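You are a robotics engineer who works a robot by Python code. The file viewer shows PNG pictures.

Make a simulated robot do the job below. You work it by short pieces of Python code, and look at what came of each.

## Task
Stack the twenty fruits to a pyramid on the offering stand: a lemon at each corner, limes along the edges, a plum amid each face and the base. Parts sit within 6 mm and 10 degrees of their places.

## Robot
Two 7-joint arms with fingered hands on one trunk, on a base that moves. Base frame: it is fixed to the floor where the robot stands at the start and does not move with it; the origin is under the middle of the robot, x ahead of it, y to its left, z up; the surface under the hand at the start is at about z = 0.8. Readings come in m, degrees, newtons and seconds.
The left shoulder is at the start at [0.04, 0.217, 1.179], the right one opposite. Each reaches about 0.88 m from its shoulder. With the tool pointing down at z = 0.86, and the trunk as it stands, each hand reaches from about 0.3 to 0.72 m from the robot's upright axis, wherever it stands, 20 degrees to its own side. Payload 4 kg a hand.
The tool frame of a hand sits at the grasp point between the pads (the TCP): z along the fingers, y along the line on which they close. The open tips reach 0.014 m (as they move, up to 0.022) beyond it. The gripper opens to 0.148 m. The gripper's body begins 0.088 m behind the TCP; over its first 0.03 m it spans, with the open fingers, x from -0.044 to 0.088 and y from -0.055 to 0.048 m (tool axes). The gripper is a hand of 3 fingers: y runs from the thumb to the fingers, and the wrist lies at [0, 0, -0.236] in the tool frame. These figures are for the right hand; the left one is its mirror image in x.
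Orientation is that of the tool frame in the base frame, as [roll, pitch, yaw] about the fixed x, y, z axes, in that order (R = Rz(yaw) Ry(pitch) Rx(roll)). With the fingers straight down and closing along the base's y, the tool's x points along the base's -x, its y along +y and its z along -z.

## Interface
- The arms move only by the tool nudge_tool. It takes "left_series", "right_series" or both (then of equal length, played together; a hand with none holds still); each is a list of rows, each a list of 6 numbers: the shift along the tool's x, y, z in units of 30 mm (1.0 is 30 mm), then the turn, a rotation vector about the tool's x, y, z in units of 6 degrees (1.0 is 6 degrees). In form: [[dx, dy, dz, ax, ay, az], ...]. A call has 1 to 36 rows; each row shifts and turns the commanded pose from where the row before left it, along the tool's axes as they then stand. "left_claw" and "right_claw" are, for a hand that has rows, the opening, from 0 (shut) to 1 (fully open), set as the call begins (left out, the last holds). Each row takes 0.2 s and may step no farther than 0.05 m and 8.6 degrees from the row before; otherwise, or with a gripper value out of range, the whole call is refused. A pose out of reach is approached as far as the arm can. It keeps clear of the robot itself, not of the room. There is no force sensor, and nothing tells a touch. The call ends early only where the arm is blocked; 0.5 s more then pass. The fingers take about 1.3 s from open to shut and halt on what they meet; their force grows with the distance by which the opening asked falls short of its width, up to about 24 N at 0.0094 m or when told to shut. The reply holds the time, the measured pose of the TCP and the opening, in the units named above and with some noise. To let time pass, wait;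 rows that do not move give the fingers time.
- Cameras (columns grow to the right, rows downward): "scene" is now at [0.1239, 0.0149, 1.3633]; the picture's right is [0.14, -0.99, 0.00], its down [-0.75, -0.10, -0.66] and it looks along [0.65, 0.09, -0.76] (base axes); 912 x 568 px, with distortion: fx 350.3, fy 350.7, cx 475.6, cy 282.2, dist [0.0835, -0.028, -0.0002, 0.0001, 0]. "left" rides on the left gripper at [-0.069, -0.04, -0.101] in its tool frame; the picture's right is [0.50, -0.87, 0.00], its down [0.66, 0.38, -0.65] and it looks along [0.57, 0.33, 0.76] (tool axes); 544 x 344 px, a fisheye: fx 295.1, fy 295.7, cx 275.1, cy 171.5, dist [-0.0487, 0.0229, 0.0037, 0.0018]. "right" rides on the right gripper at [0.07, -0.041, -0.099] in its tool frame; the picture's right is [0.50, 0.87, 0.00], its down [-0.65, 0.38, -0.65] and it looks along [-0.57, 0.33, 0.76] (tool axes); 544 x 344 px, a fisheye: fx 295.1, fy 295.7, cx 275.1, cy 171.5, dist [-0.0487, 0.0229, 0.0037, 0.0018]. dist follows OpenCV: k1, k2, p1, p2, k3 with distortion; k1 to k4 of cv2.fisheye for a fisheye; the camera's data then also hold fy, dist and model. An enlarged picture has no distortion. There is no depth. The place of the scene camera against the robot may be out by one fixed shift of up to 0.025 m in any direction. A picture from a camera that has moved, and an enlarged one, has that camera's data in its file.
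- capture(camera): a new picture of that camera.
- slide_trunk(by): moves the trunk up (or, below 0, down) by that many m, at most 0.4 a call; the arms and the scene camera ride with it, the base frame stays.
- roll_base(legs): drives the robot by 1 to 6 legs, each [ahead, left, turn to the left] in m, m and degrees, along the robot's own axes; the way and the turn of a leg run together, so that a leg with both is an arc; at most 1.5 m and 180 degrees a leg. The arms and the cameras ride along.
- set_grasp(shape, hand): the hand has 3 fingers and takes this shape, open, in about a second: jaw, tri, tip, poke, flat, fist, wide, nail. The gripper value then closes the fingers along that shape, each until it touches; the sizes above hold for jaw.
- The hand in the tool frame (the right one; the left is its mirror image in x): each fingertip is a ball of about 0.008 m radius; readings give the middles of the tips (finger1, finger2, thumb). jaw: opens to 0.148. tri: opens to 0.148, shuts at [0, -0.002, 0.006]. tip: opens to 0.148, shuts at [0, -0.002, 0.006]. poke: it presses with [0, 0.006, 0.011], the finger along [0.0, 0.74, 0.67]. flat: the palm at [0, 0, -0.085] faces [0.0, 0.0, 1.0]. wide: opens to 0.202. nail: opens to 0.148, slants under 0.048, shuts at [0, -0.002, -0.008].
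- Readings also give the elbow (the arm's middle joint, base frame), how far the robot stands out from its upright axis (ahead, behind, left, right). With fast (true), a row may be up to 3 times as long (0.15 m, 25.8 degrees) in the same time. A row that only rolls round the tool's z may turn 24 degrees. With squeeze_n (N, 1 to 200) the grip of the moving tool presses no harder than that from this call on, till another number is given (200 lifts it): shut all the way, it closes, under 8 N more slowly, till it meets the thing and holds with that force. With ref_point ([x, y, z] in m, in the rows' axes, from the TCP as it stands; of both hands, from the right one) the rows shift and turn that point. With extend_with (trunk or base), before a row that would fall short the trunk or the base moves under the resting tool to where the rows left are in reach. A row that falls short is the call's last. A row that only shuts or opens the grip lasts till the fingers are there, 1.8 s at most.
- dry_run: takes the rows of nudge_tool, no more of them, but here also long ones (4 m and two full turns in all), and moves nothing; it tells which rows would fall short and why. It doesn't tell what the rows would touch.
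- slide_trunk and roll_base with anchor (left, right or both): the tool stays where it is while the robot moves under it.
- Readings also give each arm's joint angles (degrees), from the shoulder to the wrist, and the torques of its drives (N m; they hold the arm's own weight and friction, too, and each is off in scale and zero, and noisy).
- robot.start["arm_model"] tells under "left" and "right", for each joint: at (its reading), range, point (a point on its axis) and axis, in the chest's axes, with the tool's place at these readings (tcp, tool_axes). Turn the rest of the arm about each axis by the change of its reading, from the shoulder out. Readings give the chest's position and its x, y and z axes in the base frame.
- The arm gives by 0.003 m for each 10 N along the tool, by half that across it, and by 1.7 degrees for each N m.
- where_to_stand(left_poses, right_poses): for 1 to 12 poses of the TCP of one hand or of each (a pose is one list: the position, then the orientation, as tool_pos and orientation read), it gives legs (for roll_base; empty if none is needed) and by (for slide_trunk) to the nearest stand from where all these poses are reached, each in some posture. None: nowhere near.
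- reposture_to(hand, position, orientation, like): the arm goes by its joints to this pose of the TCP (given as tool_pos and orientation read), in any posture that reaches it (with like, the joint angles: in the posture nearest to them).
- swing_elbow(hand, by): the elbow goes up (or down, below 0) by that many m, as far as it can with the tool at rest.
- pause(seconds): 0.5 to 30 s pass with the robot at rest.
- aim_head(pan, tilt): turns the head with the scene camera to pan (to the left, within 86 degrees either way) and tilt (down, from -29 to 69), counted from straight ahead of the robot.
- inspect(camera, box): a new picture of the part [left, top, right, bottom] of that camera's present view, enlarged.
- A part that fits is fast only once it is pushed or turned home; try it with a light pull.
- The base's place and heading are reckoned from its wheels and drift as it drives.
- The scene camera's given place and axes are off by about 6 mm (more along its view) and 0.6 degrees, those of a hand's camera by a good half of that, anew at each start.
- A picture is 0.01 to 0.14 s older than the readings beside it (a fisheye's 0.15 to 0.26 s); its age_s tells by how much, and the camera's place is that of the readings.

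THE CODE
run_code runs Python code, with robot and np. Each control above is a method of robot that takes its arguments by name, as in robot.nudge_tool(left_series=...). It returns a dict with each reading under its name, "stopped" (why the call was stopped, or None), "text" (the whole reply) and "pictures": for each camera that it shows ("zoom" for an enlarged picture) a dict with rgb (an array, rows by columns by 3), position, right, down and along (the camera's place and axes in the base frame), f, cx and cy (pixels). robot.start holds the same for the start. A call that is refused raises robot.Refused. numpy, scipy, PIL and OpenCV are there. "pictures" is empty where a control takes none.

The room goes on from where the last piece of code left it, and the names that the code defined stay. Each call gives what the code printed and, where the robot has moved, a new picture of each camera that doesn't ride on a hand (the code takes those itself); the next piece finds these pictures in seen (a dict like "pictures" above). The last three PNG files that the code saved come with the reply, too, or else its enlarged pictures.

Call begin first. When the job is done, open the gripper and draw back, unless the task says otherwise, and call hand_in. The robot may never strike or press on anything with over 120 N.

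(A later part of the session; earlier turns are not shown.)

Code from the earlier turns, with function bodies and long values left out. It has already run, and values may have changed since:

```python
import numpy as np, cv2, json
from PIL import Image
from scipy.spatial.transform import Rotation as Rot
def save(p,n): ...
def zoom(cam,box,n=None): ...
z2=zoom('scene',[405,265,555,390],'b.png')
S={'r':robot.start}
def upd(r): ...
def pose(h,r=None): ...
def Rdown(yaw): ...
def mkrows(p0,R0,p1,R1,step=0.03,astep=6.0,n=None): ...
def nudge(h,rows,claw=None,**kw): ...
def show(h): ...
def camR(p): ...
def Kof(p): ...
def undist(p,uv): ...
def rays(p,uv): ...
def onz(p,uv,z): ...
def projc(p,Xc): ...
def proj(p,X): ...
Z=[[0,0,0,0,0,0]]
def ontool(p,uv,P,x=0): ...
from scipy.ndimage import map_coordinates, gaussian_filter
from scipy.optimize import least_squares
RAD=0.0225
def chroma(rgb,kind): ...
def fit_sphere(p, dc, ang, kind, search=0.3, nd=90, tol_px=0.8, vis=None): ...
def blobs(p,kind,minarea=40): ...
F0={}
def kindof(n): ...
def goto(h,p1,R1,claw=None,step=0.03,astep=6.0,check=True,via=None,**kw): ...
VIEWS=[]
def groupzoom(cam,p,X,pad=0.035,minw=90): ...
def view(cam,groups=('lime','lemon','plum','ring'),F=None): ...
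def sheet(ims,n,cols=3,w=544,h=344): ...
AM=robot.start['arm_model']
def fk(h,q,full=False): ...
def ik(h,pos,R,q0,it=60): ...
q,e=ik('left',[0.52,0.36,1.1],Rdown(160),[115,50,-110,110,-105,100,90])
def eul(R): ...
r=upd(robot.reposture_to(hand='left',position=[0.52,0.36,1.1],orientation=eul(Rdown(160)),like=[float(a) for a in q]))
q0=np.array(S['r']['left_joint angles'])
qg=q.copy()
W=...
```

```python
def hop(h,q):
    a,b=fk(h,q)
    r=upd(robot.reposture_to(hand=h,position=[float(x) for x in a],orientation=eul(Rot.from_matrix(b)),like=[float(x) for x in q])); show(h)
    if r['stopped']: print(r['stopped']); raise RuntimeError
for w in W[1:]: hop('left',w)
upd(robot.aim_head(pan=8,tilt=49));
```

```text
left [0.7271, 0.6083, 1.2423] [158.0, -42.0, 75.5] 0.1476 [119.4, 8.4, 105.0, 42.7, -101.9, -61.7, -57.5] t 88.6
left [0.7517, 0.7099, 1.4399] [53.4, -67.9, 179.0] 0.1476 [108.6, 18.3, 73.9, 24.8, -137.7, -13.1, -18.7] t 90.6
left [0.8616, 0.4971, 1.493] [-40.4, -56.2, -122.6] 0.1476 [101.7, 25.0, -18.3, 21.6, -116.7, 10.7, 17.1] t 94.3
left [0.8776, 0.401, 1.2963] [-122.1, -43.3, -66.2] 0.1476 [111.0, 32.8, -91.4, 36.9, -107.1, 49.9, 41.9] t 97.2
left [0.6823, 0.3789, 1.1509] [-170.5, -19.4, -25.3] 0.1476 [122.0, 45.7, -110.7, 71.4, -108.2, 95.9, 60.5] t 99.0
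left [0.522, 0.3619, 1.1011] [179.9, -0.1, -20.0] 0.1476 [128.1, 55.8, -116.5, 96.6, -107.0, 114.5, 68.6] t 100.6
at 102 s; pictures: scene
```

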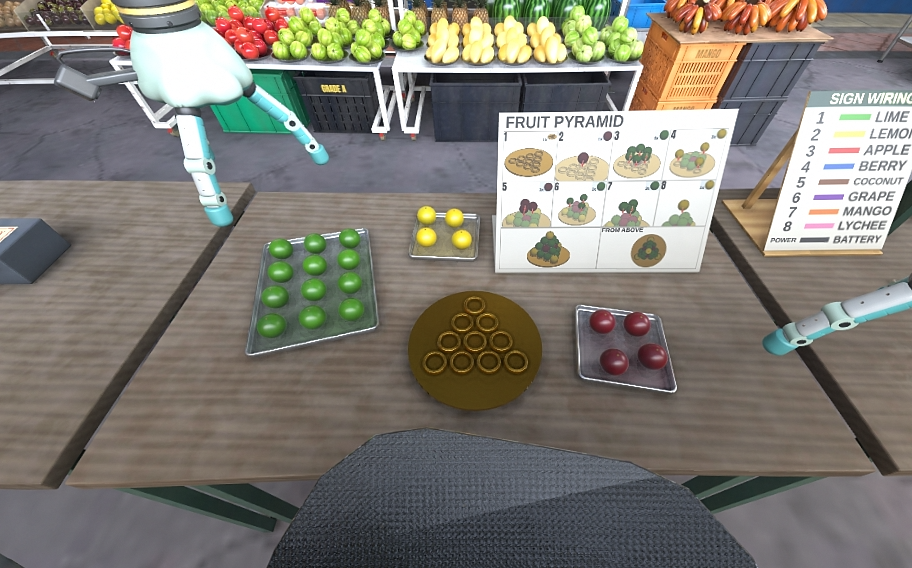

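```python
view('scene')
n1=len(VIEWS)
for pos,yaw in [((0.50,0.42,0.98),205),((0.58,0.46,0.98),150),((0.63,0.26,0.97),190),((0.50,0.17,0.96),140),((0.45,0.10,0.95),195),((0.56,0.14,0.96),90),((0.56,0.10,0.97),30),((0.60,0.25,0.98),-30)]:
    goto('left',pos,Rdown(yaw),astep=8); show('left'); view('left')
sheet([v['raw']['rgb'] for v in VIEWS[n1:]],'a.png')
```

```text
left [0.5006, 0.42, 0.9764] [180.0, 0.0, 24.8] 0.1476 [113.0, 67.6, -114.0, 102.4, -114.5, 103.3, 115.2] t 104.2
left [0.5782, 0.4607, 0.9809] [-180.0, 0.3, -29.8] 0.1476 [111.7, 57.0, -119.0, 77.2, -106.8, 99.2, 46.1] t 106.8
left [0.6305, 0.2572, 0.9702] [-179.8, 0.0, 10.0] 0.1476 [102.9, 36.5, -107.9, 78.8, -108.3, 98.7, 109.7] t 109.5
left [0.4986, 0.1706, 0.9607] [-179.7, 0.0, -40.1] 0.1476 [105.7, 38.5, -108.0, 114.2, -110.2, 93.0, 95.1] t 111.9
left [0.4519, 0.0999, 0.951] [179.7, 0.1, 15.1] 0.1476 [98.4, 30.8, -99.0, 121.5, -116.6, 98.5, 164.8] t 115.1
left [0.5597, 0.1405, 0.9593] [179.8, 0.1, -89.8] 0.1476 [106.9, 29.3, -111.8, 98.0, -103.3, 89.6, 37.9] t 119.0
left [0.5605, 0.1012, 0.9705] [179.6, 0.1, -150.3] 0.1476 [109.2, 23.3, -113.8, 96.0, -99.0, 86.8, -19.2] t 121.7
left [0.5982, 0.247, 0.9781] [-179.9, 0.4, 149.8] 0.1476 [112.9, 37.3, -121.4, 89.1, -96.6, 87.5, -101.6] t 125.2
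at 126 s; pictures: scene, a.png
```

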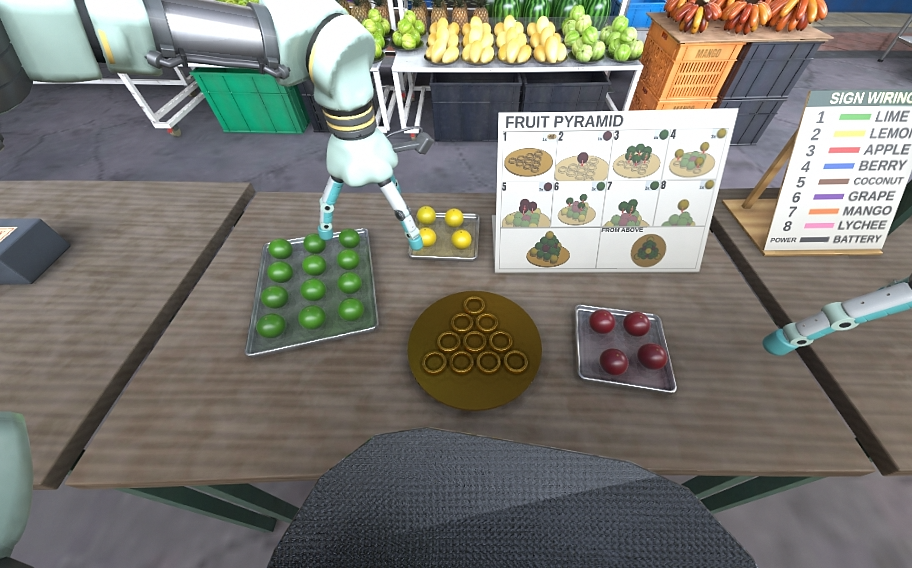

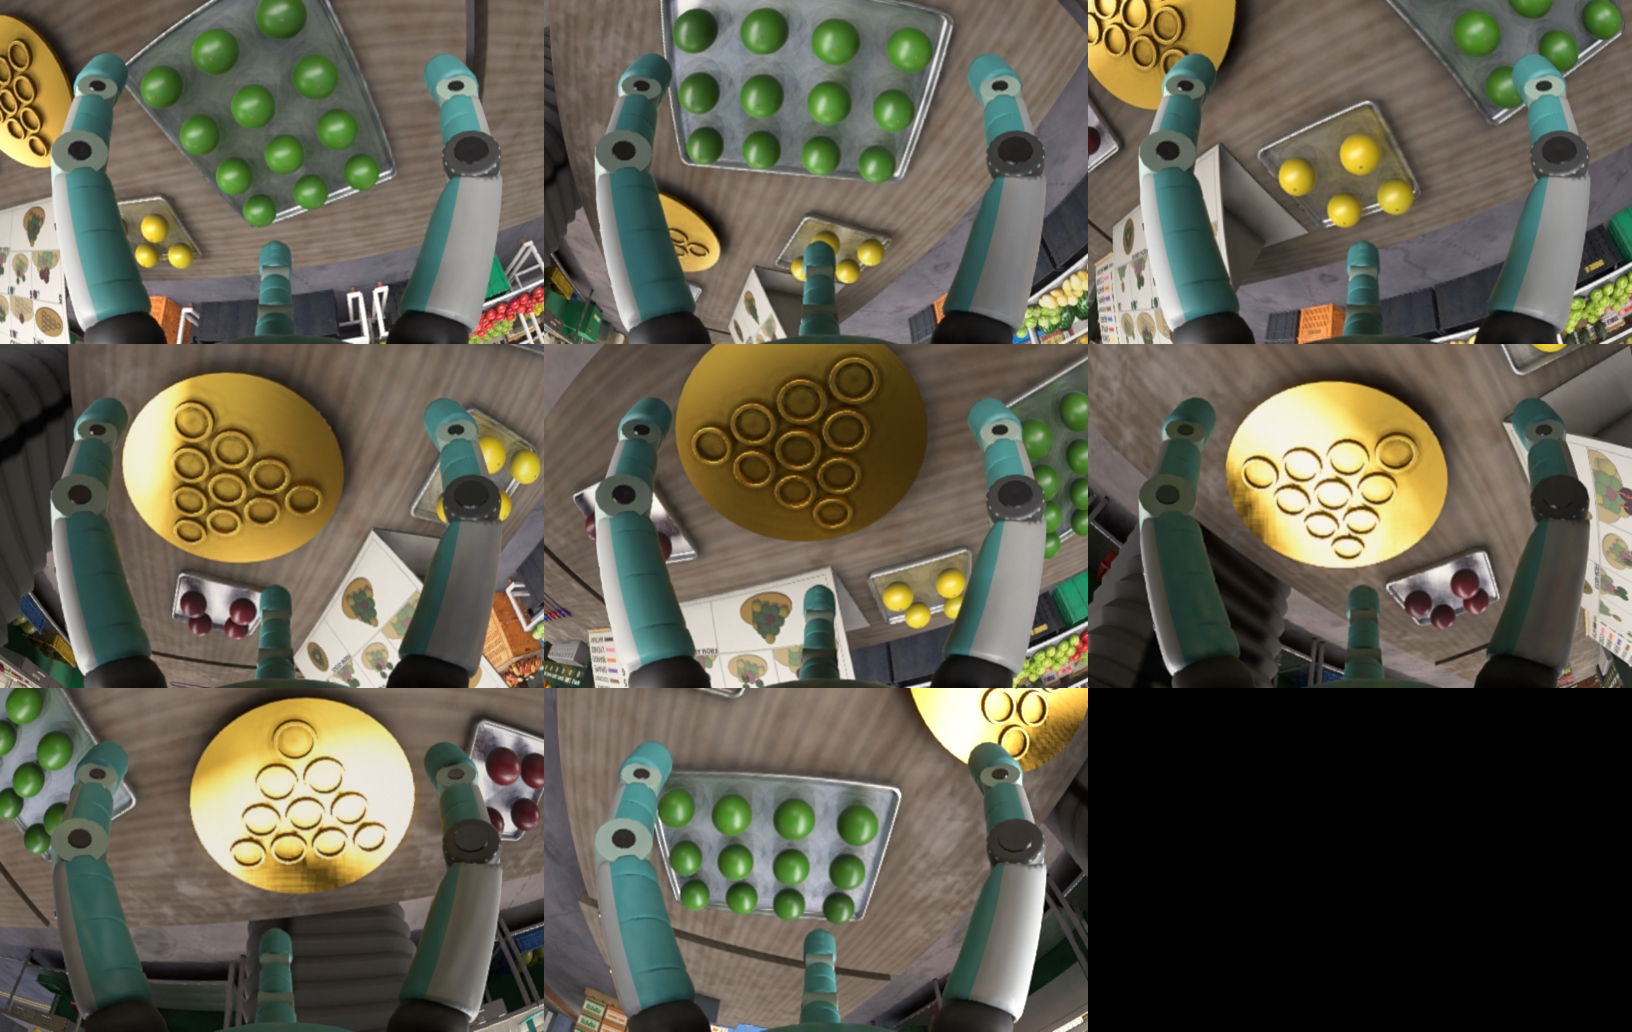

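```python
offs=[]
for v in VIEWS:
    if v['cam']=='scene': continue
    p=v['raw']
    for k in ['lime','lemon','plum']:
        for c,a in blobs(p,k,200):
            x=onz(p,[c],0.825)[0]; d=np.linalg.norm(x-p['position']); ea=np.pi*(0.022/d*p['f'])**2
            if not 0.6<a/ea<1.3 or d>0.4: continue
            n=min((n for n in F0 if kindof(n)==k),key=lambda n:np.linalg.norm(F0[n]-x))
            offs.append(x-F0[n])
offs=np.array(offs); print(len(offs),np.median(offs,0),offs.std(0))
F={n:x+np.median(offs,0) for n,x in F0.items()}
CAL={c:np.zeros(6) for c in ['left','right','scene']}
def corr(p,cam,c=None):
    c=CAL[cam] if c is None else c
    R=camR(p); q=dict(p); R2=R@Rot.from_rotvec(c[3:]).as_matrix()
    q['position']=p['position']+R@c[:3]; q['right'],q['down'],q['along']=R2.T
    return q
def detect(v,F,search=0.3,minfrac=0.45,tol=0.9):
    obs=[]
    for k,z in v['z'].items():
        if k=='ring': continue
        zc=corr(z,v['cam'])
        for n,x in F.items():
            if kindof(n)!=k: continue
            c=(x-zc['position'])@camR(zc); d=np.linalg.norm(c)
            if c[2]<0.05: continue
            u=projc(z,c)[0]; H,Wd=z['rgb'].shape[:2]
            if not(0<u[0]<Wd and 0<u[1]<H): continue
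            try: f=fit_sphere(z,c/d,np.arcsin(RAD/d),k,search=search,tol_px=tol)
            except Exception as e: f=None
            if f and f[2]>minfrac: obs.append((n,f[0],f[1],f[2]))
    v['obs']=obs; return obs
RAD=0.022
CAL['scene'][:3]=np.median(offs,0)@camR(VIEWS[0]['raw'])
for v in VIEWS: print(v['cam'],len(detect(v,F,search=0.45)),end='; ')
def BA(views,F,verbose=True):
    names=list(F); cams=['left','right','scene']; nv=len(views)
    x0=np.r_[np.concatenate([CAL[c] for c in cams]),np.concatenate([F[n] for n in names]),RAD,np.zeros(6*nv)]
    def unpack(x): return {c:x[6*i:6*i+6] for i,c in enumerate(cams)},{n:x[18+3*i:21+3*i] for i,n in enumerate(names)},x[18+3*len(names)],x[19+3*len(names):].reshape(nv,6)
    Rs=[camR(v['raw']) for v in views]
    def res(x,info=False):
        C,P,rad,E=unpack(x); out=[];inf=[]
        for i,v in enumerate(views):
            c=C[v['cam']]+E[i]; R=Rs[i]; pos=v['raw']['position']+R@c[:3]; R2=R@Rot.from_rotvec(c[3:]).as_matrix()
            for n,d,a,fr in v['obs']:
                X=(P[n]-pos)@R2; dist=np.linalg.norm(X)
                e=(X/dist-d)*dist; ea=np.sin(a)*dist-rad
                out+=list(e/0.0003)+[ea/0.0004]; inf.append((i,n,np.linalg.norm(e)*1000,ea*1000))
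        if info: return inf
        out+=list((E/np.array([0.0005]*3+[0.002]*3)).ravel())
        for c in cams: out+=list(C[c]/(np.array([0.004]*3+[0.008]*3) if c!='scene' else np.array([0.02]*3+[0.012]*3)))
        return np.array(out)
    s=least_squares(res,x0,loss='soft_l1',x_scale=0.001,max_nfev=40)
    return unpack(s.x),res(s.x,True)
(C,P,rad,E),inf=BA(VIEWS,F)
print(); 
for c in C: print(c,(C[c][:3]*1000).round(1),np.degrees(C[c][3:]).round(2))
print(rad); e=np.array([i[2] for i in inf]); print(len(e),np.percentile(e,[50,90,100]))
for n in P: print(n,P[n].round(4))
print((E[:,:3]*1000).round(1).T,np.degrees(E[:,3:]).round(2).T)
```

```text
96 [-0.01856083  0.00545659  0.        ] [0.00464427 0.00615764 0.        ]
scene 20; right 6; right 11; right 12; right 12; right 4; right 7; right 7; left 12; left 14; left 14; left 15; left 12; scene 20; left 15; left 14; left 12; left 4; left 11; left 4; left 10; left 12; 
left [-0.5  0.5  0. ] [ 0.12  0.03 -0.07]
right [-0.2  6.3  2.2] [ 0.2  -0.16 -0.11]
scene [-13.9   7.5  10.3] [-0.02 -0.08 -0.73]
0.02088872238224115
248 [0.13768347 0.36521089 2.85471177]
lime0 [0.4659 0.4265 0.8265]
lime1 [0.4925 0.3661 0.8265]
lime2 [0.519  0.3058 0.8266]
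lime3 [0.5262 0.453  0.8263]
lime4 [0.5526 0.3926 0.8266]
lime5 [0.5791 0.3325 0.8267]
lime6 [0.5858 0.4747 0.8265]
lime7 [0.6134 0.4185 0.8267]
lime8 [0.6391 0.3589 0.827 ]
lime9 [0.6464 0.506  0.8269]
lime10 [0.673  0.4458 0.8266]
lime11 [0.7005 0.3805 0.8267]
plum0 [ 0.5616 -0.1461  0.8269]
plum1 [ 0.566  -0.205   0.8266]
plum2 [ 0.4839 -0.1579  0.8272]
plum3 [ 0.5045 -0.2203  0.8264]
lemon0 [0.804  0.2352 0.8272]
lemon1 [0.8059 0.1694 0.8269]
lemon2 [0.7306 0.2182 0.8271]
lemon3 [0.7362 0.1399 0.8268]
[[ 0.  -0.4  1.  -0.9 -0.4  0.3  0.3  0.1 -0.1 -0.3 -0.   0.3  0.3 -0.
  -0.1 -0.3 -0.2 -0.1  0.6 -0.1  0.2  0.2]
 [ 0.   0.1  0.3 -0.3 -0.1  0.2 -0.2  0.1  0.1 -0.9  0.3 -0.4 -0.3 -0.
   0.1  0.2  0.2  0.   0.5  0.  -1.   0.2]
 [-0.   0.   0.1 -0.  -0.7 -0.2  0.9  0.1  0.  -0.   0.  -0.1  0.3  0.
  -0.2 -0.  -0.2  0.6 -0.2  0.1 -0.4  0.2]] [[ 0.   -0.03 -0.    0.11 -0.07 -0.07  0.    0.11 -0.03  0.03 -0.05  0.05
   0.07 -0.    0.02  0.01 -0.03  0.02 -0.14 -0.06  0.07  0.01]
 [ 0.   -0.06  0.11 -0.05 -0.04  0.07 -0.02  0.01 -0.05 -0.02 -0.05  0.07
   0.01 -0.    0.02 -0.03  0.02 -0.02  0.1  -0.07  0.04 -0.01]
 [-0.   -0.06  0.13  0.   -0.01 -0.03  0.03 -0.04 -0.02  0.04  0.05 -0.02
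   0.05 -0.01 -0.05 -0.02  0.03 -0.03  0.01 -0.06 -0.01  0.04]]
at 126 s; pictures: none, as the robot has not moved
```

```python
CAL.update({c:C[c].copy() for c in C}); F={n:P[n].copy() for n in P}; RAD=0.021
for v,e_ in zip(VIEWS,E): v['E']=e_
def lattice(par):
    cx,cy,yaw,a=par[:4]; h=a*np.sqrt(3)/2
    L=np.array([(-h,1.5*a),(-h,.5*a),(-h,-.5*a),(-h,-1.5*a),(0,a),(0,0),(0,-a),(h,.5*a),(h,-.5*a),(2*h,0)])
    c,s=np.cos(yaw),np.sin(yaw); return L@np.array([[c,s],[-s,c]])+[cx,cy]
# first guess by triangulating hand-picked ring centres
zs=corr(VIEWS[0]['z']['ring'],'scene'); 
RV=[(corr(v['z']['ring'],v['cam'],CAL[v['cam']]+v['E'])) for v in VIEWS if 'ring' in v['z']]
def gm(z,s):
    g=np.log(z['rgb'].astype(float).mean(2)+15); g=gaussian_filter(g,s); gy,gx=np.gradient(g); m=np.hypot(gx,gy); return np.minimum(m/np.percentile(m,97),1.5)
th=np.linspace(0,2*np.pi,40,endpoint=False); U=np.c_[np.cos(th),np.sin(th)]
def ringpts(par):
    L=lattice(par); pts=np.concatenate([(L[:,None,:]+r*U[None]).reshape(-1,2) for r in par[5:7]])
    return np.c_[pts,np.full(len(pts),par[4])]
def score(par,GM):
    X=ringpts(par); s=0
    for z,G in zip(RV,GM):
        c=(X-z['position'])@camR(z); c[:,2]=np.maximum(c[:,2],1e-3); u=c[:,:2]/c[:,2:]*z['f']+[z['cx'],z['cy']]
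        s+=map_coordinates(G,[u[:,1],u[:,0]],order=1,mode='constant',cval=0.1).mean()
    return -s/len(RV)
from scipy.optimize import minimize
z2c=corr(z2,'scene')
GM=[gm(z,2.0) for z in RV]
res_=[]
for zt in np.arange(0.81,0.87,0.004):
    X=onz(corr(VIEWS[0]['raw'],'scene'),[(435,362),(516,362),(475,304)],zt); c=X.mean(0); a=np.linalg.norm(X[0]-X[1])/3; d=X[2]-c
    par=np.array([c[0],c[1],np.arctan2(d[1],d[0]),a,zt,a*0.32,a*0.44]); res_.append((score(par,GM),par)); print(round(zt,3),round(res_[-1][0],3),end=' | ')
par=min(res_,key=lambda t:t[0])[1]
sc_=np.array([.001,.001,.01,.0005,.001,.0005,.0005])
for s_ in [2.0,1.0]:
    GM=[gm(z,s_) for z in RV]
    o=minimize(lambda x:score(par+x*sc_,GM),np.zeros(7),method='Powell'); par=par+o.x*sc_; print('\n',o.fun,par.round(5),np.degrees(par[2]))
ims=[]
for z in RV:
    vis=z['rgb'].copy()
    for q in proj(z,ringpts(par)): 
        if abs(q).max()<3000: cv2.circle(vis,(int(round(q[0])),int(round(q[1]))),1,(0,0,255),-1)
    ims.append(vis)
sheet([ims[i] for i in [0,1,6,7,-4,-5]],'a.png',cols=3,w=544,h=544)
```

```text
0.81 -0.37 | 0.814 -0.384 | 0.818 -0.428 | 0.822 -0.453 | 0.826 -0.458 | 0.83 -0.483 | 0.834 -0.398 | 0.838 -0.368 | 0.842 -0.352 | 0.846 -0.344 | 0.85 -0.329 | 0.854 -0.309 | 0.858 -0.297 | 0.862 -0.273 | 0.866 -0.264 | 
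 -0.7066825441196439 [0.48514 0.07208 0.16442 0.04442 0.8293  0.01492 0.01924] 9.4206136257374

 -0.7566192972763203 [0.48527 0.07224 0.1649  0.04446 0.82946 0.01504 0.01916] 9.44821693378274
at 126 s; pictures: a.png
```

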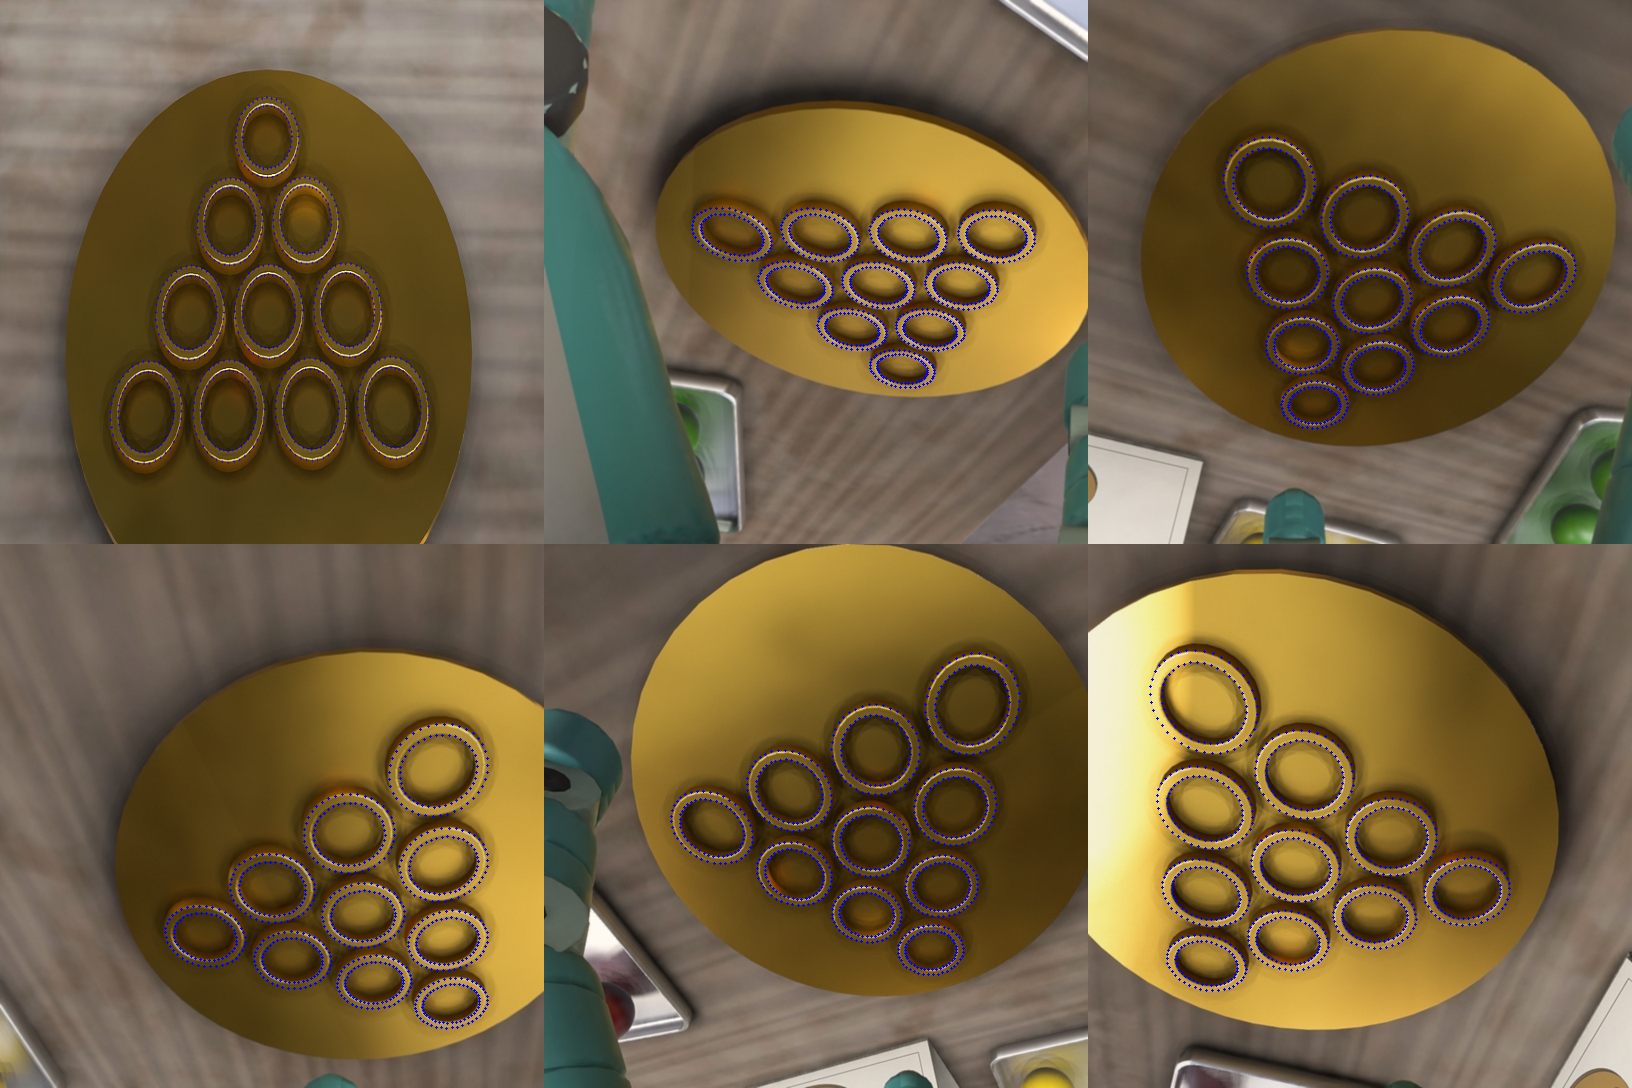

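```python
RPAR=par.copy(); L=lattice(par); ZS=par[4]+np.sqrt(RAD**2-par[5]**2); DZ=np.sqrt((2*RAD)**2-par[3]**2/3); print(ZS,DZ)
RG0=np.c_[L,np.full(10,par[4])]
SEAT={'a%d'%i:np.r_[L[i],ZS] for i in range(10)}
SUP={'bN':('a5','a1','a2'),'bL':('a5','a4','a7'),'bR':('a5','a6','a8'),'bNL':('a0','a1','a4'),'bNR':('a3','a2','a6'),'bF':('a9','a7','a8'),
     'cF':('bL','bR','bF'),'cNL':('bN','bL','bNL'),'cNR':('bN','bR','bNR'),'top':('cF','cNL','cNR')}
for k,s in SUP.items(): SEAT[k]=np.mean([SEAT[i] for i in s],0)+[0,0,DZ]
for k in SEAT: print(k,SEAT[k].round(4))
s13=corr(VIEWS[13]['raw'],'scene'); print(VIEWS[13]['cam'])
B=onz(s13,[(495,272),(702,271)],0.803); print(B.round(3),np.linalg.norm(B[0]-B[1]))
for z in [1.0,1.03,1.06,1.09]:
    T_=onz(s13,[(498,113),(738,110)],z); print(T_.round(3),np.linalg.norm(T_[0]-T_[1]))
def hand_pts(h,rho):
    pts=[];rs=[]
    for az in np.radians([30,150,270]):
        ch=np.array([(rho,.006),(rho+.0085,-.0155),(rho+.0275,-.045),(.04,-.086)])
        for a,b in zip(ch[:-1],ch[1:]):
            for t in np.linspace(0,1,6)[:-1]:
                q=a+(b-a)*t; pts.append([q[0]*np.cos(az),q[0]*np.sin(az),q[1]]); rs.append(.0095)
    return np.array(pts),np.array(rs)
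def clear(h,tcp,R,rho,others):
    pts,rs=hand_pts(h,rho); X=tcp+R.apply(pts)
    if len(others)==0: return 1.
    d=np.linalg.norm(X[:,None]-np.array(others)[None],axis=2)-rs[:,None]-RAD
    return d.min()
for n in ['plum0','plum1','plum2','plum3']:
    oth=[F[m] for m in F if m!=n]
    print(n,[(y,int(1000*clear('right',F[n]+[0,0,0.010],Rdown(y),0.035,oth))) for y in range(0,120,10)])
```

```text
0.8441145843749871 0.03324111685816757
a0 [0.4363 0.1317 0.8441]
a1 [0.4436 0.0878 0.8441]
a2 [0.4509 0.044  0.8441]
a3 [4.582e-01 1.000e-04 8.441e-01]
a4 [0.478  0.1161 0.8441]
a5 [0.4853 0.0722 0.8441]
a6 [0.4926 0.0284 0.8441]
a7 [0.5196 0.1005 0.8441]
a8 [0.5269 0.0566 0.8441]
a9 [0.5612 0.0849 0.8441]
bN [0.4599 0.068  0.8774]
bL [0.4943 0.0963 0.8774]
bR [0.5016 0.0524 0.8774]
bNL [0.4526 0.1119 0.8774]
bNR [0.4672 0.0242 0.8774]
bF [0.5359 0.0807 0.8774]
cF [0.5106 0.0765 0.9106]
cNL [0.469  0.0921 0.9106]
cNR [0.4763 0.0482 0.9106]
top [0.4853 0.0722 0.9438]
scene
[[ 0.673  0.057  0.803]
 [ 0.741 -0.365  0.803]] 0.42770855586129375
[[ 0.961  0.094  1.   ]
 [ 1.037 -0.412  1.   ]] 0.5118869685100309
[[ 0.894  0.088  1.03 ]
 [ 0.963 -0.375  1.03 ]] 0.4680113481827735
[[ 0.826  0.083  1.06 ]
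 [ 0.888 -0.337  1.06 ]] 0.42413572785551623
[[ 0.758  0.077  1.09 ]
 [ 0.814 -0.299  1.09 ]] 0.38026010752825884
plum0 [(0, -6), (10, -6), (20, -3), (30, 1), (40, 6), (50, 12), (60, 16), (70, 17), (80, 11), (90, 5), (100, 0), (110, -3)]
plum1 [(0, 14), (10, 9), (20, 3), (30, 0), (40, -2), (50, -4), (60, -6), (70, -6), (80, -3), (90, 1), (100, 6), (110, 12)]
plum2 [(0, 3), (10, 0), (20, 0), (30, 1), (40, 5), (50, 10), (60, 15), (70, 19), (80, 15), (90, 12), (100, 11), (110, 8)]
plum3 [(0, 0), (10, 4), (20, 10), (30, 16), (40, 13), (50, 7), (60, 3), (70, 0), (80, 0), (90, 0), (100, -2), (110, -2)]
at 126 s; pictures: none, as the robot has not moved
```

```python
goto('left',(0.50,0.42,1.05),Rdown(60),astep=8)
def meas(h,n=2):
    ps=[];Rs=[]
    for i in range(n):
        upd(robot.pause(seconds=0.5)); a,b=pose(h); ps.append(a);Rs.append(b)
    return np.mean(ps,0),Rot.concatenate(Rs).mean(),np.array(ps)
def fine(h,p1,R1,tol=0.0005,n=3,verbose=False):
    for i in range(n):
        a,b,_=meas(h); e=np.array(p1)-a; ea=np.degrees((b.inv()*R1).magnitude())
        if verbose: print('  err',(e*1000).round(1),round(ea,2))
        if np.linalg.norm(e)<tol and ea<0.5: break
        nudge(h,mkrows(a,b,p1,R1,step=0.005))
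    return a,b
def claw_for(rho): return float(np.clip((2*rho-0.016)/0.148,0,1))
tp=F['plum2']+[0,0,0.06]
goto('right',tp+[0,0,0.08],Rdown(70),claw=claw_for(0.036))
goto('right',tp,Rdown(70),step=0.02)
a,b,ps=meas('right',6); print(((ps-tp)*1000).round(1))
fine('right',tp,Rdown(70),verbose=True); show('right'); print(S['r']['right_fingertips'])
v=view('right',groups=('plum',),F=F); save(v['raw'],'a.png')
```

```text
[[-0.3 -4.2  2.1]
 [-0.3 -4.1  2.2]
 [-0.2 -4.1  2.2]
 [-0.3 -4.1  2.2]
 [-0.3 -4.1  2.2]
 [-0.3 -4.1  2.2]]
  err [ 0.3  4.1 -2.2] 0.2
  err [-1.2 -1.7  0.4] 0.2
  err [-0.   0.8  0.4] 0.25
right [0.484, -0.1573, 0.8878] [179.9, -0.1, -110.1] 0.0562 [82.4, 39.0, -90.2, 116.2, -131.6, 106.9, 63.7] t 141.0
[[0.0311, 0.0175, 0.0065], [-0.0312, 0.0181, 0.0065], [-0.0003, -0.0357, 0.0064]]
at 142 s; pictures: scene, a.png
```

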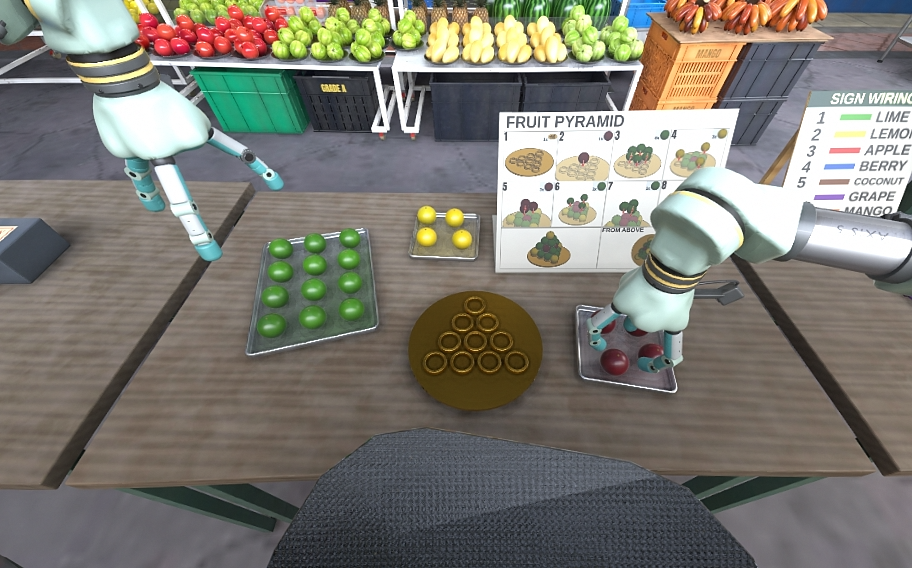

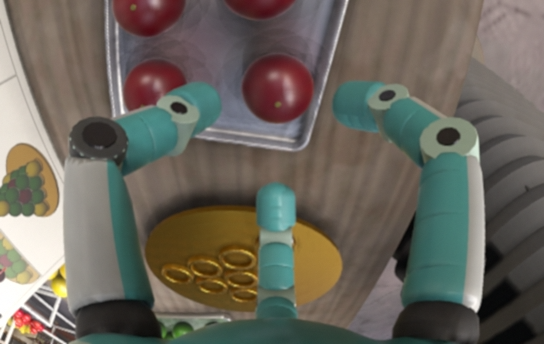

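```python
def fine(h,p1,R1,tol=0.0005,n=5,verbose=False,gain=0.7):
    for i in range(n+1):
        a,b,_=meas(h,1); e=np.array(p1)-a; rv=(b.inv()*R1).as_rotvec(); ea=np.degrees(np.linalg.norm(rv))
        if verbose: print('  err',(e*1000).round(1),round(ea,2))
        if (np.linalg.norm(e)<tol and ea<0.6) or i==n: break
        nudge(h,mkrows(a,b,a+gain*e,b*Rot.from_rotvec(rv*(gain if ea>0.4 else 0)),step=0.004))
    return a,b
def tipinfo(h):
    t=np.array(S['r'][h+'_fingertips']); return 'rho',(np.hypot(t[:,0],t[:,1])*1000).round(1),'z',(t[:,2]*1000).round(1),'w',S['r'][h+'_gripper_width']
tp=F['plum2']+[0,0,0.010]
goto('right',tp+[0,0,0.012],Rdown(70),step=0.012)
fine('right',tp,Rdown(70),verbose=True)
def held(h,kind,guess=(0,0,0.01),name=None):
    upd(robot.pause(seconds=0.5))
    p=robot.capture(camera=h)['pictures'][h]; a,b=pose(h)
    pc=corr(p,h); X=a+b.apply(guess)
    z=groupzoom(h,pc,[X],pad=0.036); zc=corr(z,h)
    c=(X-zc['position'])@camR(zc); d=np.linalg.norm(c); vis=z['rgb'].copy()
    f=fit_sphere(z,c/d,np.arcsin(RAD/d),kind,search=0.3,tol_px=1.2,vis=vis,nd=180)
    if name: Image.fromarray(vis).save(name)
    if f is None: return None,0,zc
    Xw=zc['position']+camR(zc)@f[0]*RAD/np.sin(f[1])
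    return b.inv().apply(Xw-a),f[2],zc
print(held('right','plum',name='a.png')[:2])
r=nudge('right',Z,claw=0.0,squeeze_n=5); print(r['time'],tipinfo('right'))
upd(robot.pause(seconds=1.0)); print(tipinfo('right')); show('right')
print(held('right','plum',name='b.png')[:2])
```

```text
err [  0.5   0.3 -14.7] 0.3
  err [-0.8  1.  -2.8] 0.3
  err [ 0.2 -0.5 -0.3] 0.3
  err [ 1.  -0.2 -1.4] 0.3
  err [0.1 0.1 0. ] 0.3
(array([-0.00071931, -0.00033783,  0.01065065]), np.float64(0.38333333333333336))
149.5 ('rho', array([27.3, 26.5, 28.1]), 'z', array([6.1, 6.2, 5.9]), 'w', 0.0393)
('rho', array([27.3, 26.5, 28.1]), 'z', array([6.1, 6.2, 5.9]), 'w', 0.04)
right [0.4838, -0.158, 0.8373] [-179.8, -0.1, -109.8] 0.04 [76.7, 38.5, -92.3, 114.3, -136.1, 102.2, 64.7] t 150.5
(array([ 0.00076137, -0.00157699,  0.01000044]), np.float64(0.42777777777777776))
at 151 s; pictures: scene, a.png, b.png
```

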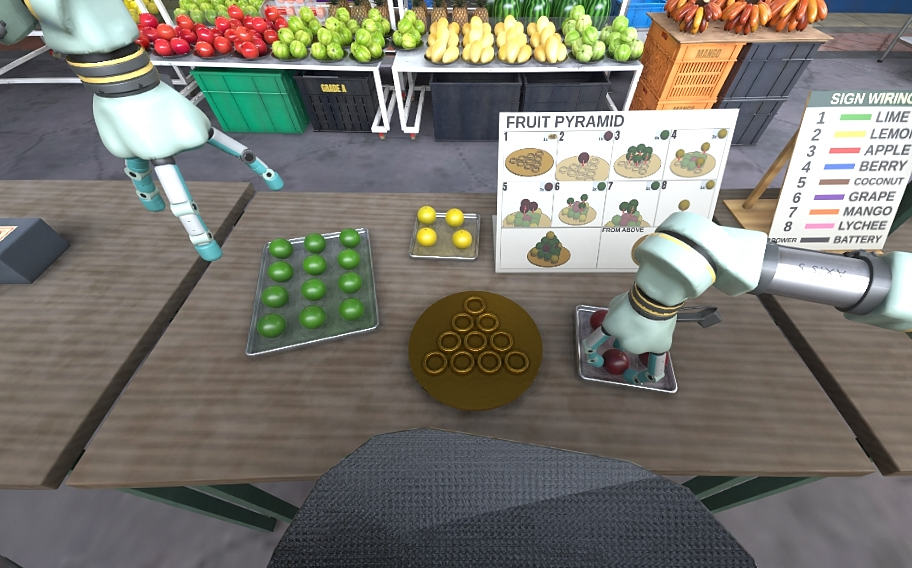

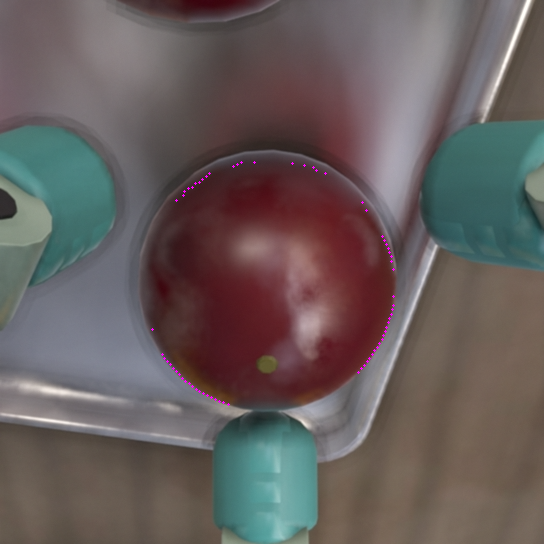

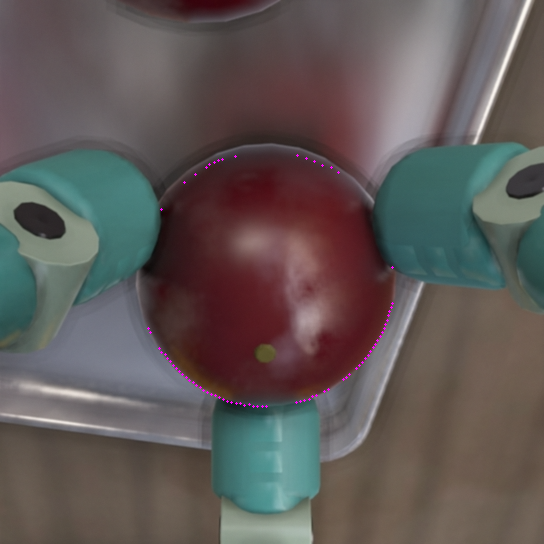

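```python
def refine(p,dc,ang,nd=180,search=0.07,tol_px=0.9,vis=None):
    A=np.stack([gaussian_filter(np.sqrt(p['rgb'][...,i].astype(float)),0.8) for i in range(3)]); H,W_=A.shape[1:]
    rng=np.random.default_rng(0)
    e1=np.cross(dc,[0,1,0]);e1/=np.linalg.norm(e1);e2=np.cross(dc,e1)
    th=np.linspace(0,2*np.pi,nd,endpoint=False); aa=ang*np.linspace(1-search,1+search,81)
    D=np.cos(aa)[None,:,None]*dc+np.sin(aa)[None,:,None]*(np.cos(th)[:,None,None]*e1+np.sin(th)[:,None,None]*e2)
    uv=projc(p,D.reshape(-1,3)).reshape(nd,-1,2)
    ok=(uv[...,0]>1).all(1)&(uv[...,0]<W_-2).all(1)&(uv[...,1]>1).all(1)&(uv[...,1]<H-2).all(1)
    V=np.stack([map_coordinates(A[i],[uv[...,1],uv[...,0]],order=1,mode='nearest') for i in range(3)])
    G=np.linalg.norm(np.gradient(V,axis=2),axis=0)/np.linalg.norm(uv[:,1]-uv[:,0],axis=1)[:,None]; G[:,:2]=0;G[:,-2:]=0
    k=G.argmax(1); ok&=G[np.arange(nd),k]>0.25
    E_=D[np.arange(nd),k][ok]
    if len(E_)<15: return None
    tol=tol_px/p['f']; best=None
    for _ in range(500):
        i=rng.choice(len(E_),3,replace=False)
        try: n=np.linalg.solve(E_[i],np.ones(3))
        except: continue
        nn=np.linalg.norm(n)
        if nn<=1: continue
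        inl=np.abs(np.arccos(np.clip(E_@n/nn,-1,1))-np.arccos(1/nn))<tol
        if best is None or inl.sum()>best.sum(): best=inl
    for _ in range(3):
        n=np.linalg.lstsq(E_[best],np.ones(best.sum()),rcond=None)[0]; nn=np.linalg.norm(n); a=np.arccos(min(1,1/nn))
        best=np.abs(np.arccos(np.clip(E_@n/nn,-1,1))-a)<tol*1.3
    if vis is not None:
        for q in projc(p,E_[best]): cv2.circle(vis,(int(round(q[0])),int(round(q[1]))),1,(0,255,255),-1)
    return n/nn,a,best.sum()/nd
def locate(zc,X,kind,vis=None,search=0.3):
    c=(X-zc['position'])@camR(zc); d=np.linalg.norm(c)
    try: f=fit_sphere(zc,c/d,np.arcsin(RAD/d),kind,search=search,tol_px=1.2,nd=180)
    except Exception: f=None
    if f is None: f=(c/d,np.arcsin(RAD/d),0)
    f2=refine(zc,f[0],f[1],vis=vis)
    if f2 is not None and f2[2]>f[2]*0.9: f=f2
    return zc['position']+camR(zc)@f[0]*RAD/np.sin(f[1]),f[2],camR(zc)@f[0]
def held(h,kind,guess=(0,0,0.01),name=None):
    upd(robot.pause(seconds=0.5))
    p=robot.capture(camera=h)['pictures'][h]; a,b=pose(h)
    pc=corr(p,h); X=a+b.apply(guess)
    z=groupzoom(h,pc,[X],pad=0.036); zc=corr(z,h); vis=z['rgb'].copy()
    Xw,fr,_=locate(zc,X,kind,vis)
    if name: Image.fromarray(vis).save(name)
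    zc['vis']=vis
    return b.inv().apply(Xw-a),fr,zc
def circum(h):
    t=np.array(S['r'][h+'_fingertips']); A=2*(t[1:,:2]-t[0,:2]); b=(t[1:,:2]**2).sum(1)-(t[0,:2]**2).sum(); return np.linalg.solve(A,b)
print(held('right','plum')[:2],circum('right'))
goto('right',tp+[0,0,0.03],Rdown(70),step=0.008)
print(held('right','plum')[:2],tipinfo('right'))
goto('right',tp+[0,0,0.09],Rdown(70),step=0.02)
print(held('right','plum',name='a.png')[:2],tipinfo('right'),circum('right'))
```

```text
(array([ 0.0025387 , -0.00266693,  0.00813043]), np.float64(0.6277777777777778)) [ 0.00041915 -0.00079493]
(array([ 0.00158696, -0.00168944,  0.00942638]), np.float64(0.65)) ('rho', array([27.3, 26.5, 28.1]), 'z', array([6.1, 6.2, 5.9]), 'w', 0.04)
(array([ 0.00153701, -0.00130448,  0.00709805]), np.float64(0.7388888888888889)) ('rho', array([27.3, 26.5, 28.1]), 'z', array([6.1, 6.2, 5.9]), 'w', 0.04) [ 0.00041915 -0.00079493]
at 155 s; pictures: scene, a.png
```

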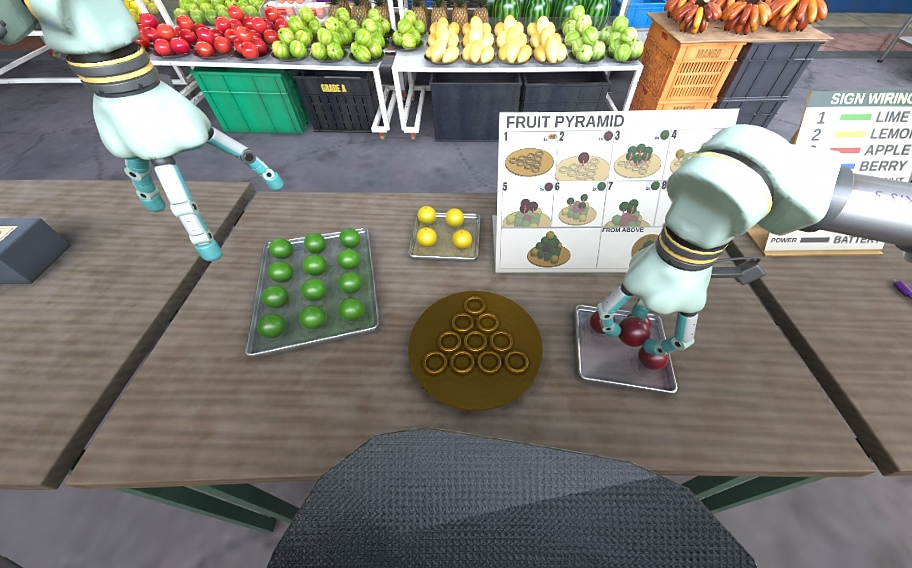

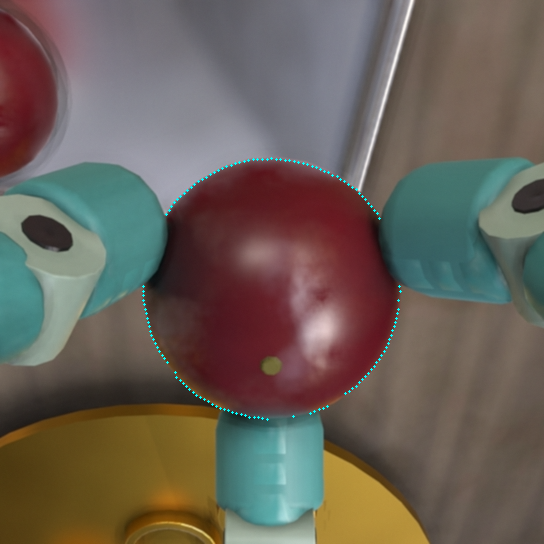

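```python
for v in VIEWS:
    o2=[]
    for n,d,a,fr in v['obs']:
        z=v['z'][kindof(n)]
        try: f=refine(z,d,a,search=0.1,tol_px=0.6)
        except Exception: f=None
        if f and f[2]>0.5: o2.append((n,f[0],f[1],f[2]))
    v['obs1']=v['obs']; v['obs']=o2
(C,P,rad,E),inf=BA(VIEWS,F)
for c in C: print(c,(C[c][:3]*1000).round(1),np.degrees(C[c][3:]).round(2))
print(rad); e=np.array([i[2] for i in inf]); print(len(e),np.percentile(e,[50,90,100]))
for k in ['lime','lemon','plum']: print(k,np.median([i[3] for i in inf if kindof(i[1])==k]),np.mean([P[n]-F[n] for n in P if kindof(n)==k],0)*1000)
for i in range(4):
    x,fr,zc=held('right','plum'); a,b=pose('right')
    print((x*1000).round(1),fr,(b.inv().apply(zc['position']-a)*1000).round(1),b.inv().apply(zc['along']).round(4),zc['f'],zc['cx'],zc['cy'])
```

```text
Traceback (most recent call last):
  File "code29", line 4, in <module>
    for n,d,a,fr in v['obs']:
                    ~^^^^^^^
KeyError: 'obs'
at 155 s; pictures: none, as the robot has not moved
```

```python
CV=[v for v in VIEWS if 'obs' in v]
(C,P,rad,E),inf=BA(CV,F)
for c in C: print(c,(C[c][:3]*1000).round(1),np.degrees(C[c][3:]).round(2))
print(rad); e=np.array([i[2] for i in inf]); print(len(e),np.percentile(e,[50,90,100]))
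for k in ['lime','lemon','plum']: print(k,np.median([i[3] for i in inf if kindof(i[1])==k]),np.mean([P[n]-F[n] for n in P if kindof(n)==k],0)*1000)
for i in range(4):
    x,fr,zc=held('right','plum'); a,b=pose('right')
    print((x*1000).round(1),fr,(b.inv().apply(zc['position']-a)*1000).round(1),b.inv().apply(zc['along']).round(4),zc['f'],zc['cx'],zc['cy'])
```

```text
left [-0.4  0.5 -0.1] [ 0.15 -0.   -0.05]
right [-0.2  6.9  2.5] [ 0.28 -0.15 -0.09]
scene [-15.2   6.1  10.4] [-0.15  0.   -0.72]
0.021411675944644777
244 [0.14534534 0.33086509 0.70770021]
lime -0.06975293279762318 [ 0.2666218   0.11876549 -1.10668557]
lemon 0.3717572932230885 [ 0.03231352  0.04282663 -1.28290988]
plum 0.06412584640022416 [ 0.02076518  0.34494612 -0.8196407 ]
[ 1.6 -1.3  7.3] 0.7388888888888889 [  63.6  -37.2 -102.3] [-0.5638  0.3227  0.7603] 785.1 268.9 388.9
[ 1.8 -1.3  7.3] 0.7222222222222222 [  63.6  -37.2 -102.3] [-0.5637  0.3228  0.7603] 785.1 268.9 388.9
[ 1.8 -1.3  7.3] 0.7277777777777777 [  63.6  -37.2 -102.3] [-0.5638  0.3228  0.7603] 785.1 268.9 388.9
[ 1.8 -1.4  7.3] 0.7277777777777777 [  63.6  -37.2 -102.3] [-0.5637  0.3228  0.7603] 785.1 268.9 388.9
at 157 s; pictures: scene, 306_zoom.png, 309_zoom.png, 312_zoom.png
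```

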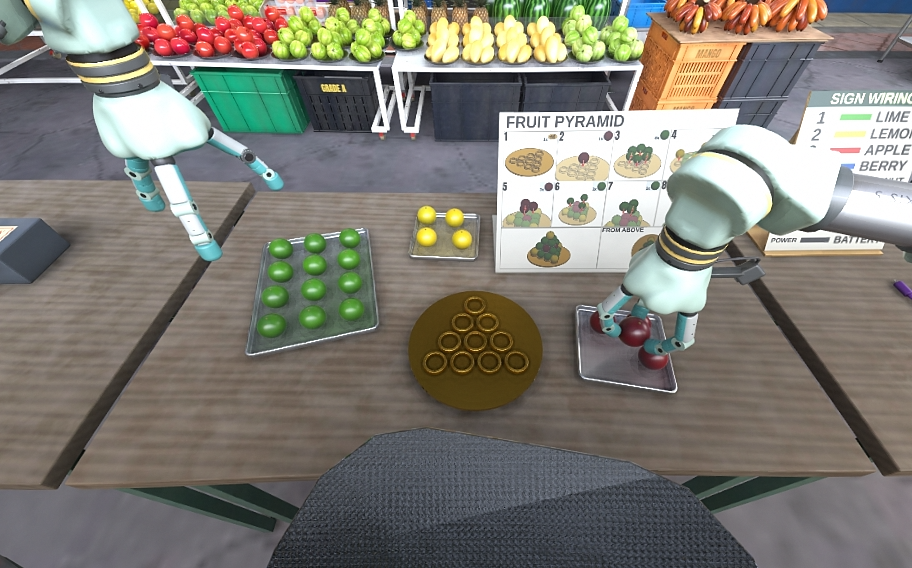

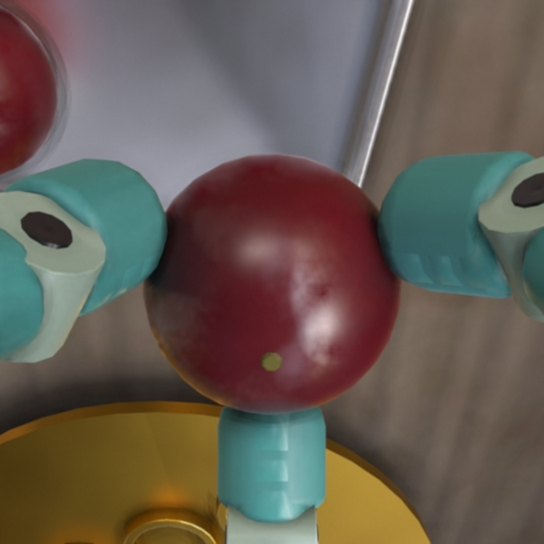

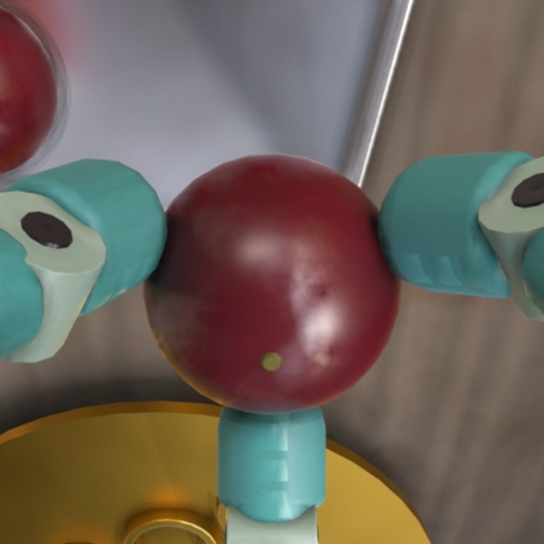

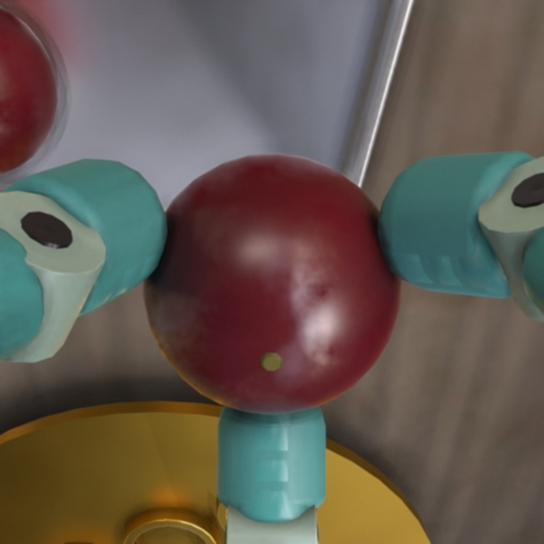

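```python
CAL.update({c:C[c].copy() for c in C}); F={n:P[n].copy() for n in P}; RAD=0.0215
for v,e_ in zip(CV,E): v['E']=e_
LOG={'left':[],'right':[]}
def campose(h):
    p=robot.capture(camera=h)['pictures'][h]; a,b=pose(h)
    LOG[h].append((b.inv().apply(p['position']-a),b.inv()*Rot.from_matrix(camR(p))))
    return p
cum=np.zeros(3); base=None; Rr=Rdown(70)
for d in [(0,0,0),(2,0,0),(2,0,0),(2,0,0),(-2,0,0),(-2,0,0),(0,2,0),(0,2,0),(0,-2,0),(0,-2,0),(0,0,2),(0,0,2),(0,0,-2),(0,0,-2),(0,0,-1),(1,0,0),(0,1,0)]:
    d=np.array(d)/1000; nudge('right',mkrows([0,0,0],Rr,d,Rr)); cum+=d
    upd(robot.pause(seconds=0.5)); p=campose('right'); a,b=pose('right')
    pc=corr(p,'right'); z=corr(groupzoom('right',pc,[F['plum0']],pad=0.04),'right'); X,fr,_=locate(z,F['plum0'],'plum')
    cur=np.r_[a,p['position'],fk('right',S['r']['right_joint angles'])[0],-(X-z['position'])]
    if base is None: base=cur
    print((cum*1000).round(1),'|',(((cur-base).reshape(4,3)-cum)*1000).round(1).tolist(),round(fr,2))
print(np.mean([l[0] for l in LOG['right']],0),np.std([l[0] for l in LOG['right']],0))
Image.fromarray(z['rgb']).save('a.png')
```

```text
[0. 0. 0.] | [[0.0, 0.0, 0.0], [0.0, 0.0, 0.0], [0.0, 0.0, 0.0], [0.0, 0.0, 0.0]] 0.82
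[2. 0. 0.] | [[0.5, 0.3, 0.6], [1.0, 0.5, 0.0], [-0.3, 0.6, -0.1], [0.2, -0.2, -0.3]] 0.82
[4. 0. 0.] | [[1.0, -0.2, -0.9], [1.6, -0.5, -0.2], [0.3, 0.4, -0.0], [0.4, -0.3, -0.5]] 0.83
[6. 0. 0.] | [[1.4, 1.0, -0.3], [2.0, 0.7, -2.1], [0.7, 0.4, -0.1], [1.1, -0.7, -0.9]] 0.81
[4. 0. 0.] | [[1.1, 1.6, 0.9], [1.4, 0.6, -1.3], [0.7, 0.9, -0.1], [1.2, 0.4, 0.1]] 0.82
[2. 0. 0.] | [[0.6, 1.0, -0.3], [1.4, 0.5, -2.0], [1.0, 0.2, 0.0], [1.1, -0.5, -0.4]] 0.82
[2. 2. 0.] | [[0.6, 1.7, 0.7], [0.8, -0.2, -0.9], [0.6, 1.1, 0.6], [0.4, 0.3, 0.3]] 0.83
[2. 4. 0.] | [[0.8, 2.5, -0.3], [1.1, 1.7, -0.7], [0.4, 0.7, -0.1], [0.5, 0.7, -0.4]] 0.84
[2. 2. 0.] | [[1.8, 1.9, -1.9], [2.6, 2.3, -0.8], [1.3, 2.2, -0.1], [1.1, 1.1, -0.7]] 0.83
[2. 0. 0.] | [[0.5, 1.8, -0.5], [1.8, 1.4, -0.3], [0.8, 1.5, -0.6], [0.8, 1.0, -0.8]] 0.82
[2. 0. 2.] | [[1.1, 1.9, 1.0], [0.0, 2.4, -1.6], [0.8, 2.0, 0.5], [0.5, 0.7, -0.5]] 0.83
[2. 0. 4.] | [[1.8, 0.8, -1.3], [1.0, 2.9, -0.9], [0.8, 1.6, -0.2], [0.5, 0.7, -0.6]] 0.84
[2. 0. 2.] | [[0.6, 1.4, 0.6], [0.6, 1.9, -0.5], [-0.2, 1.4, 0.5], [0.2, 0.6, -0.0]] 0.83
[2. 0. 0.] | [[0.3, 2.0, -0.4], [0.5, 0.9, -0.1], [0.6, 0.5, 0.6], [0.2, 0.2, -0.2]] 0.82
[ 2.  0. -1.] | [[-0.1, 1.9, 0.3], [1.5, 0.7, -1.4], [-0.1, 1.7, -0.3], [0.4, 0.7, -0.5]] 0.82
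[ 3.  0. -1.] | [[0.8, 2.7, -0.6], [2.0, 1.6, -1.5], [0.5, 1.5, -0.4], [0.4, 0.9, -0.7]] 0.83
[ 3.  1. -1.] | [[0.8, 1.7, -0.6], [2.0, 0.6, -1.5], [0.5, 0.5, -0.4], [0.4, -0.1, -0.7]] 0.84
[ 0.06924669 -0.04068144 -0.09908495] [0.00074108 0.00085907 0.00105453]
at 175 s; pictures: scene, a.png
```

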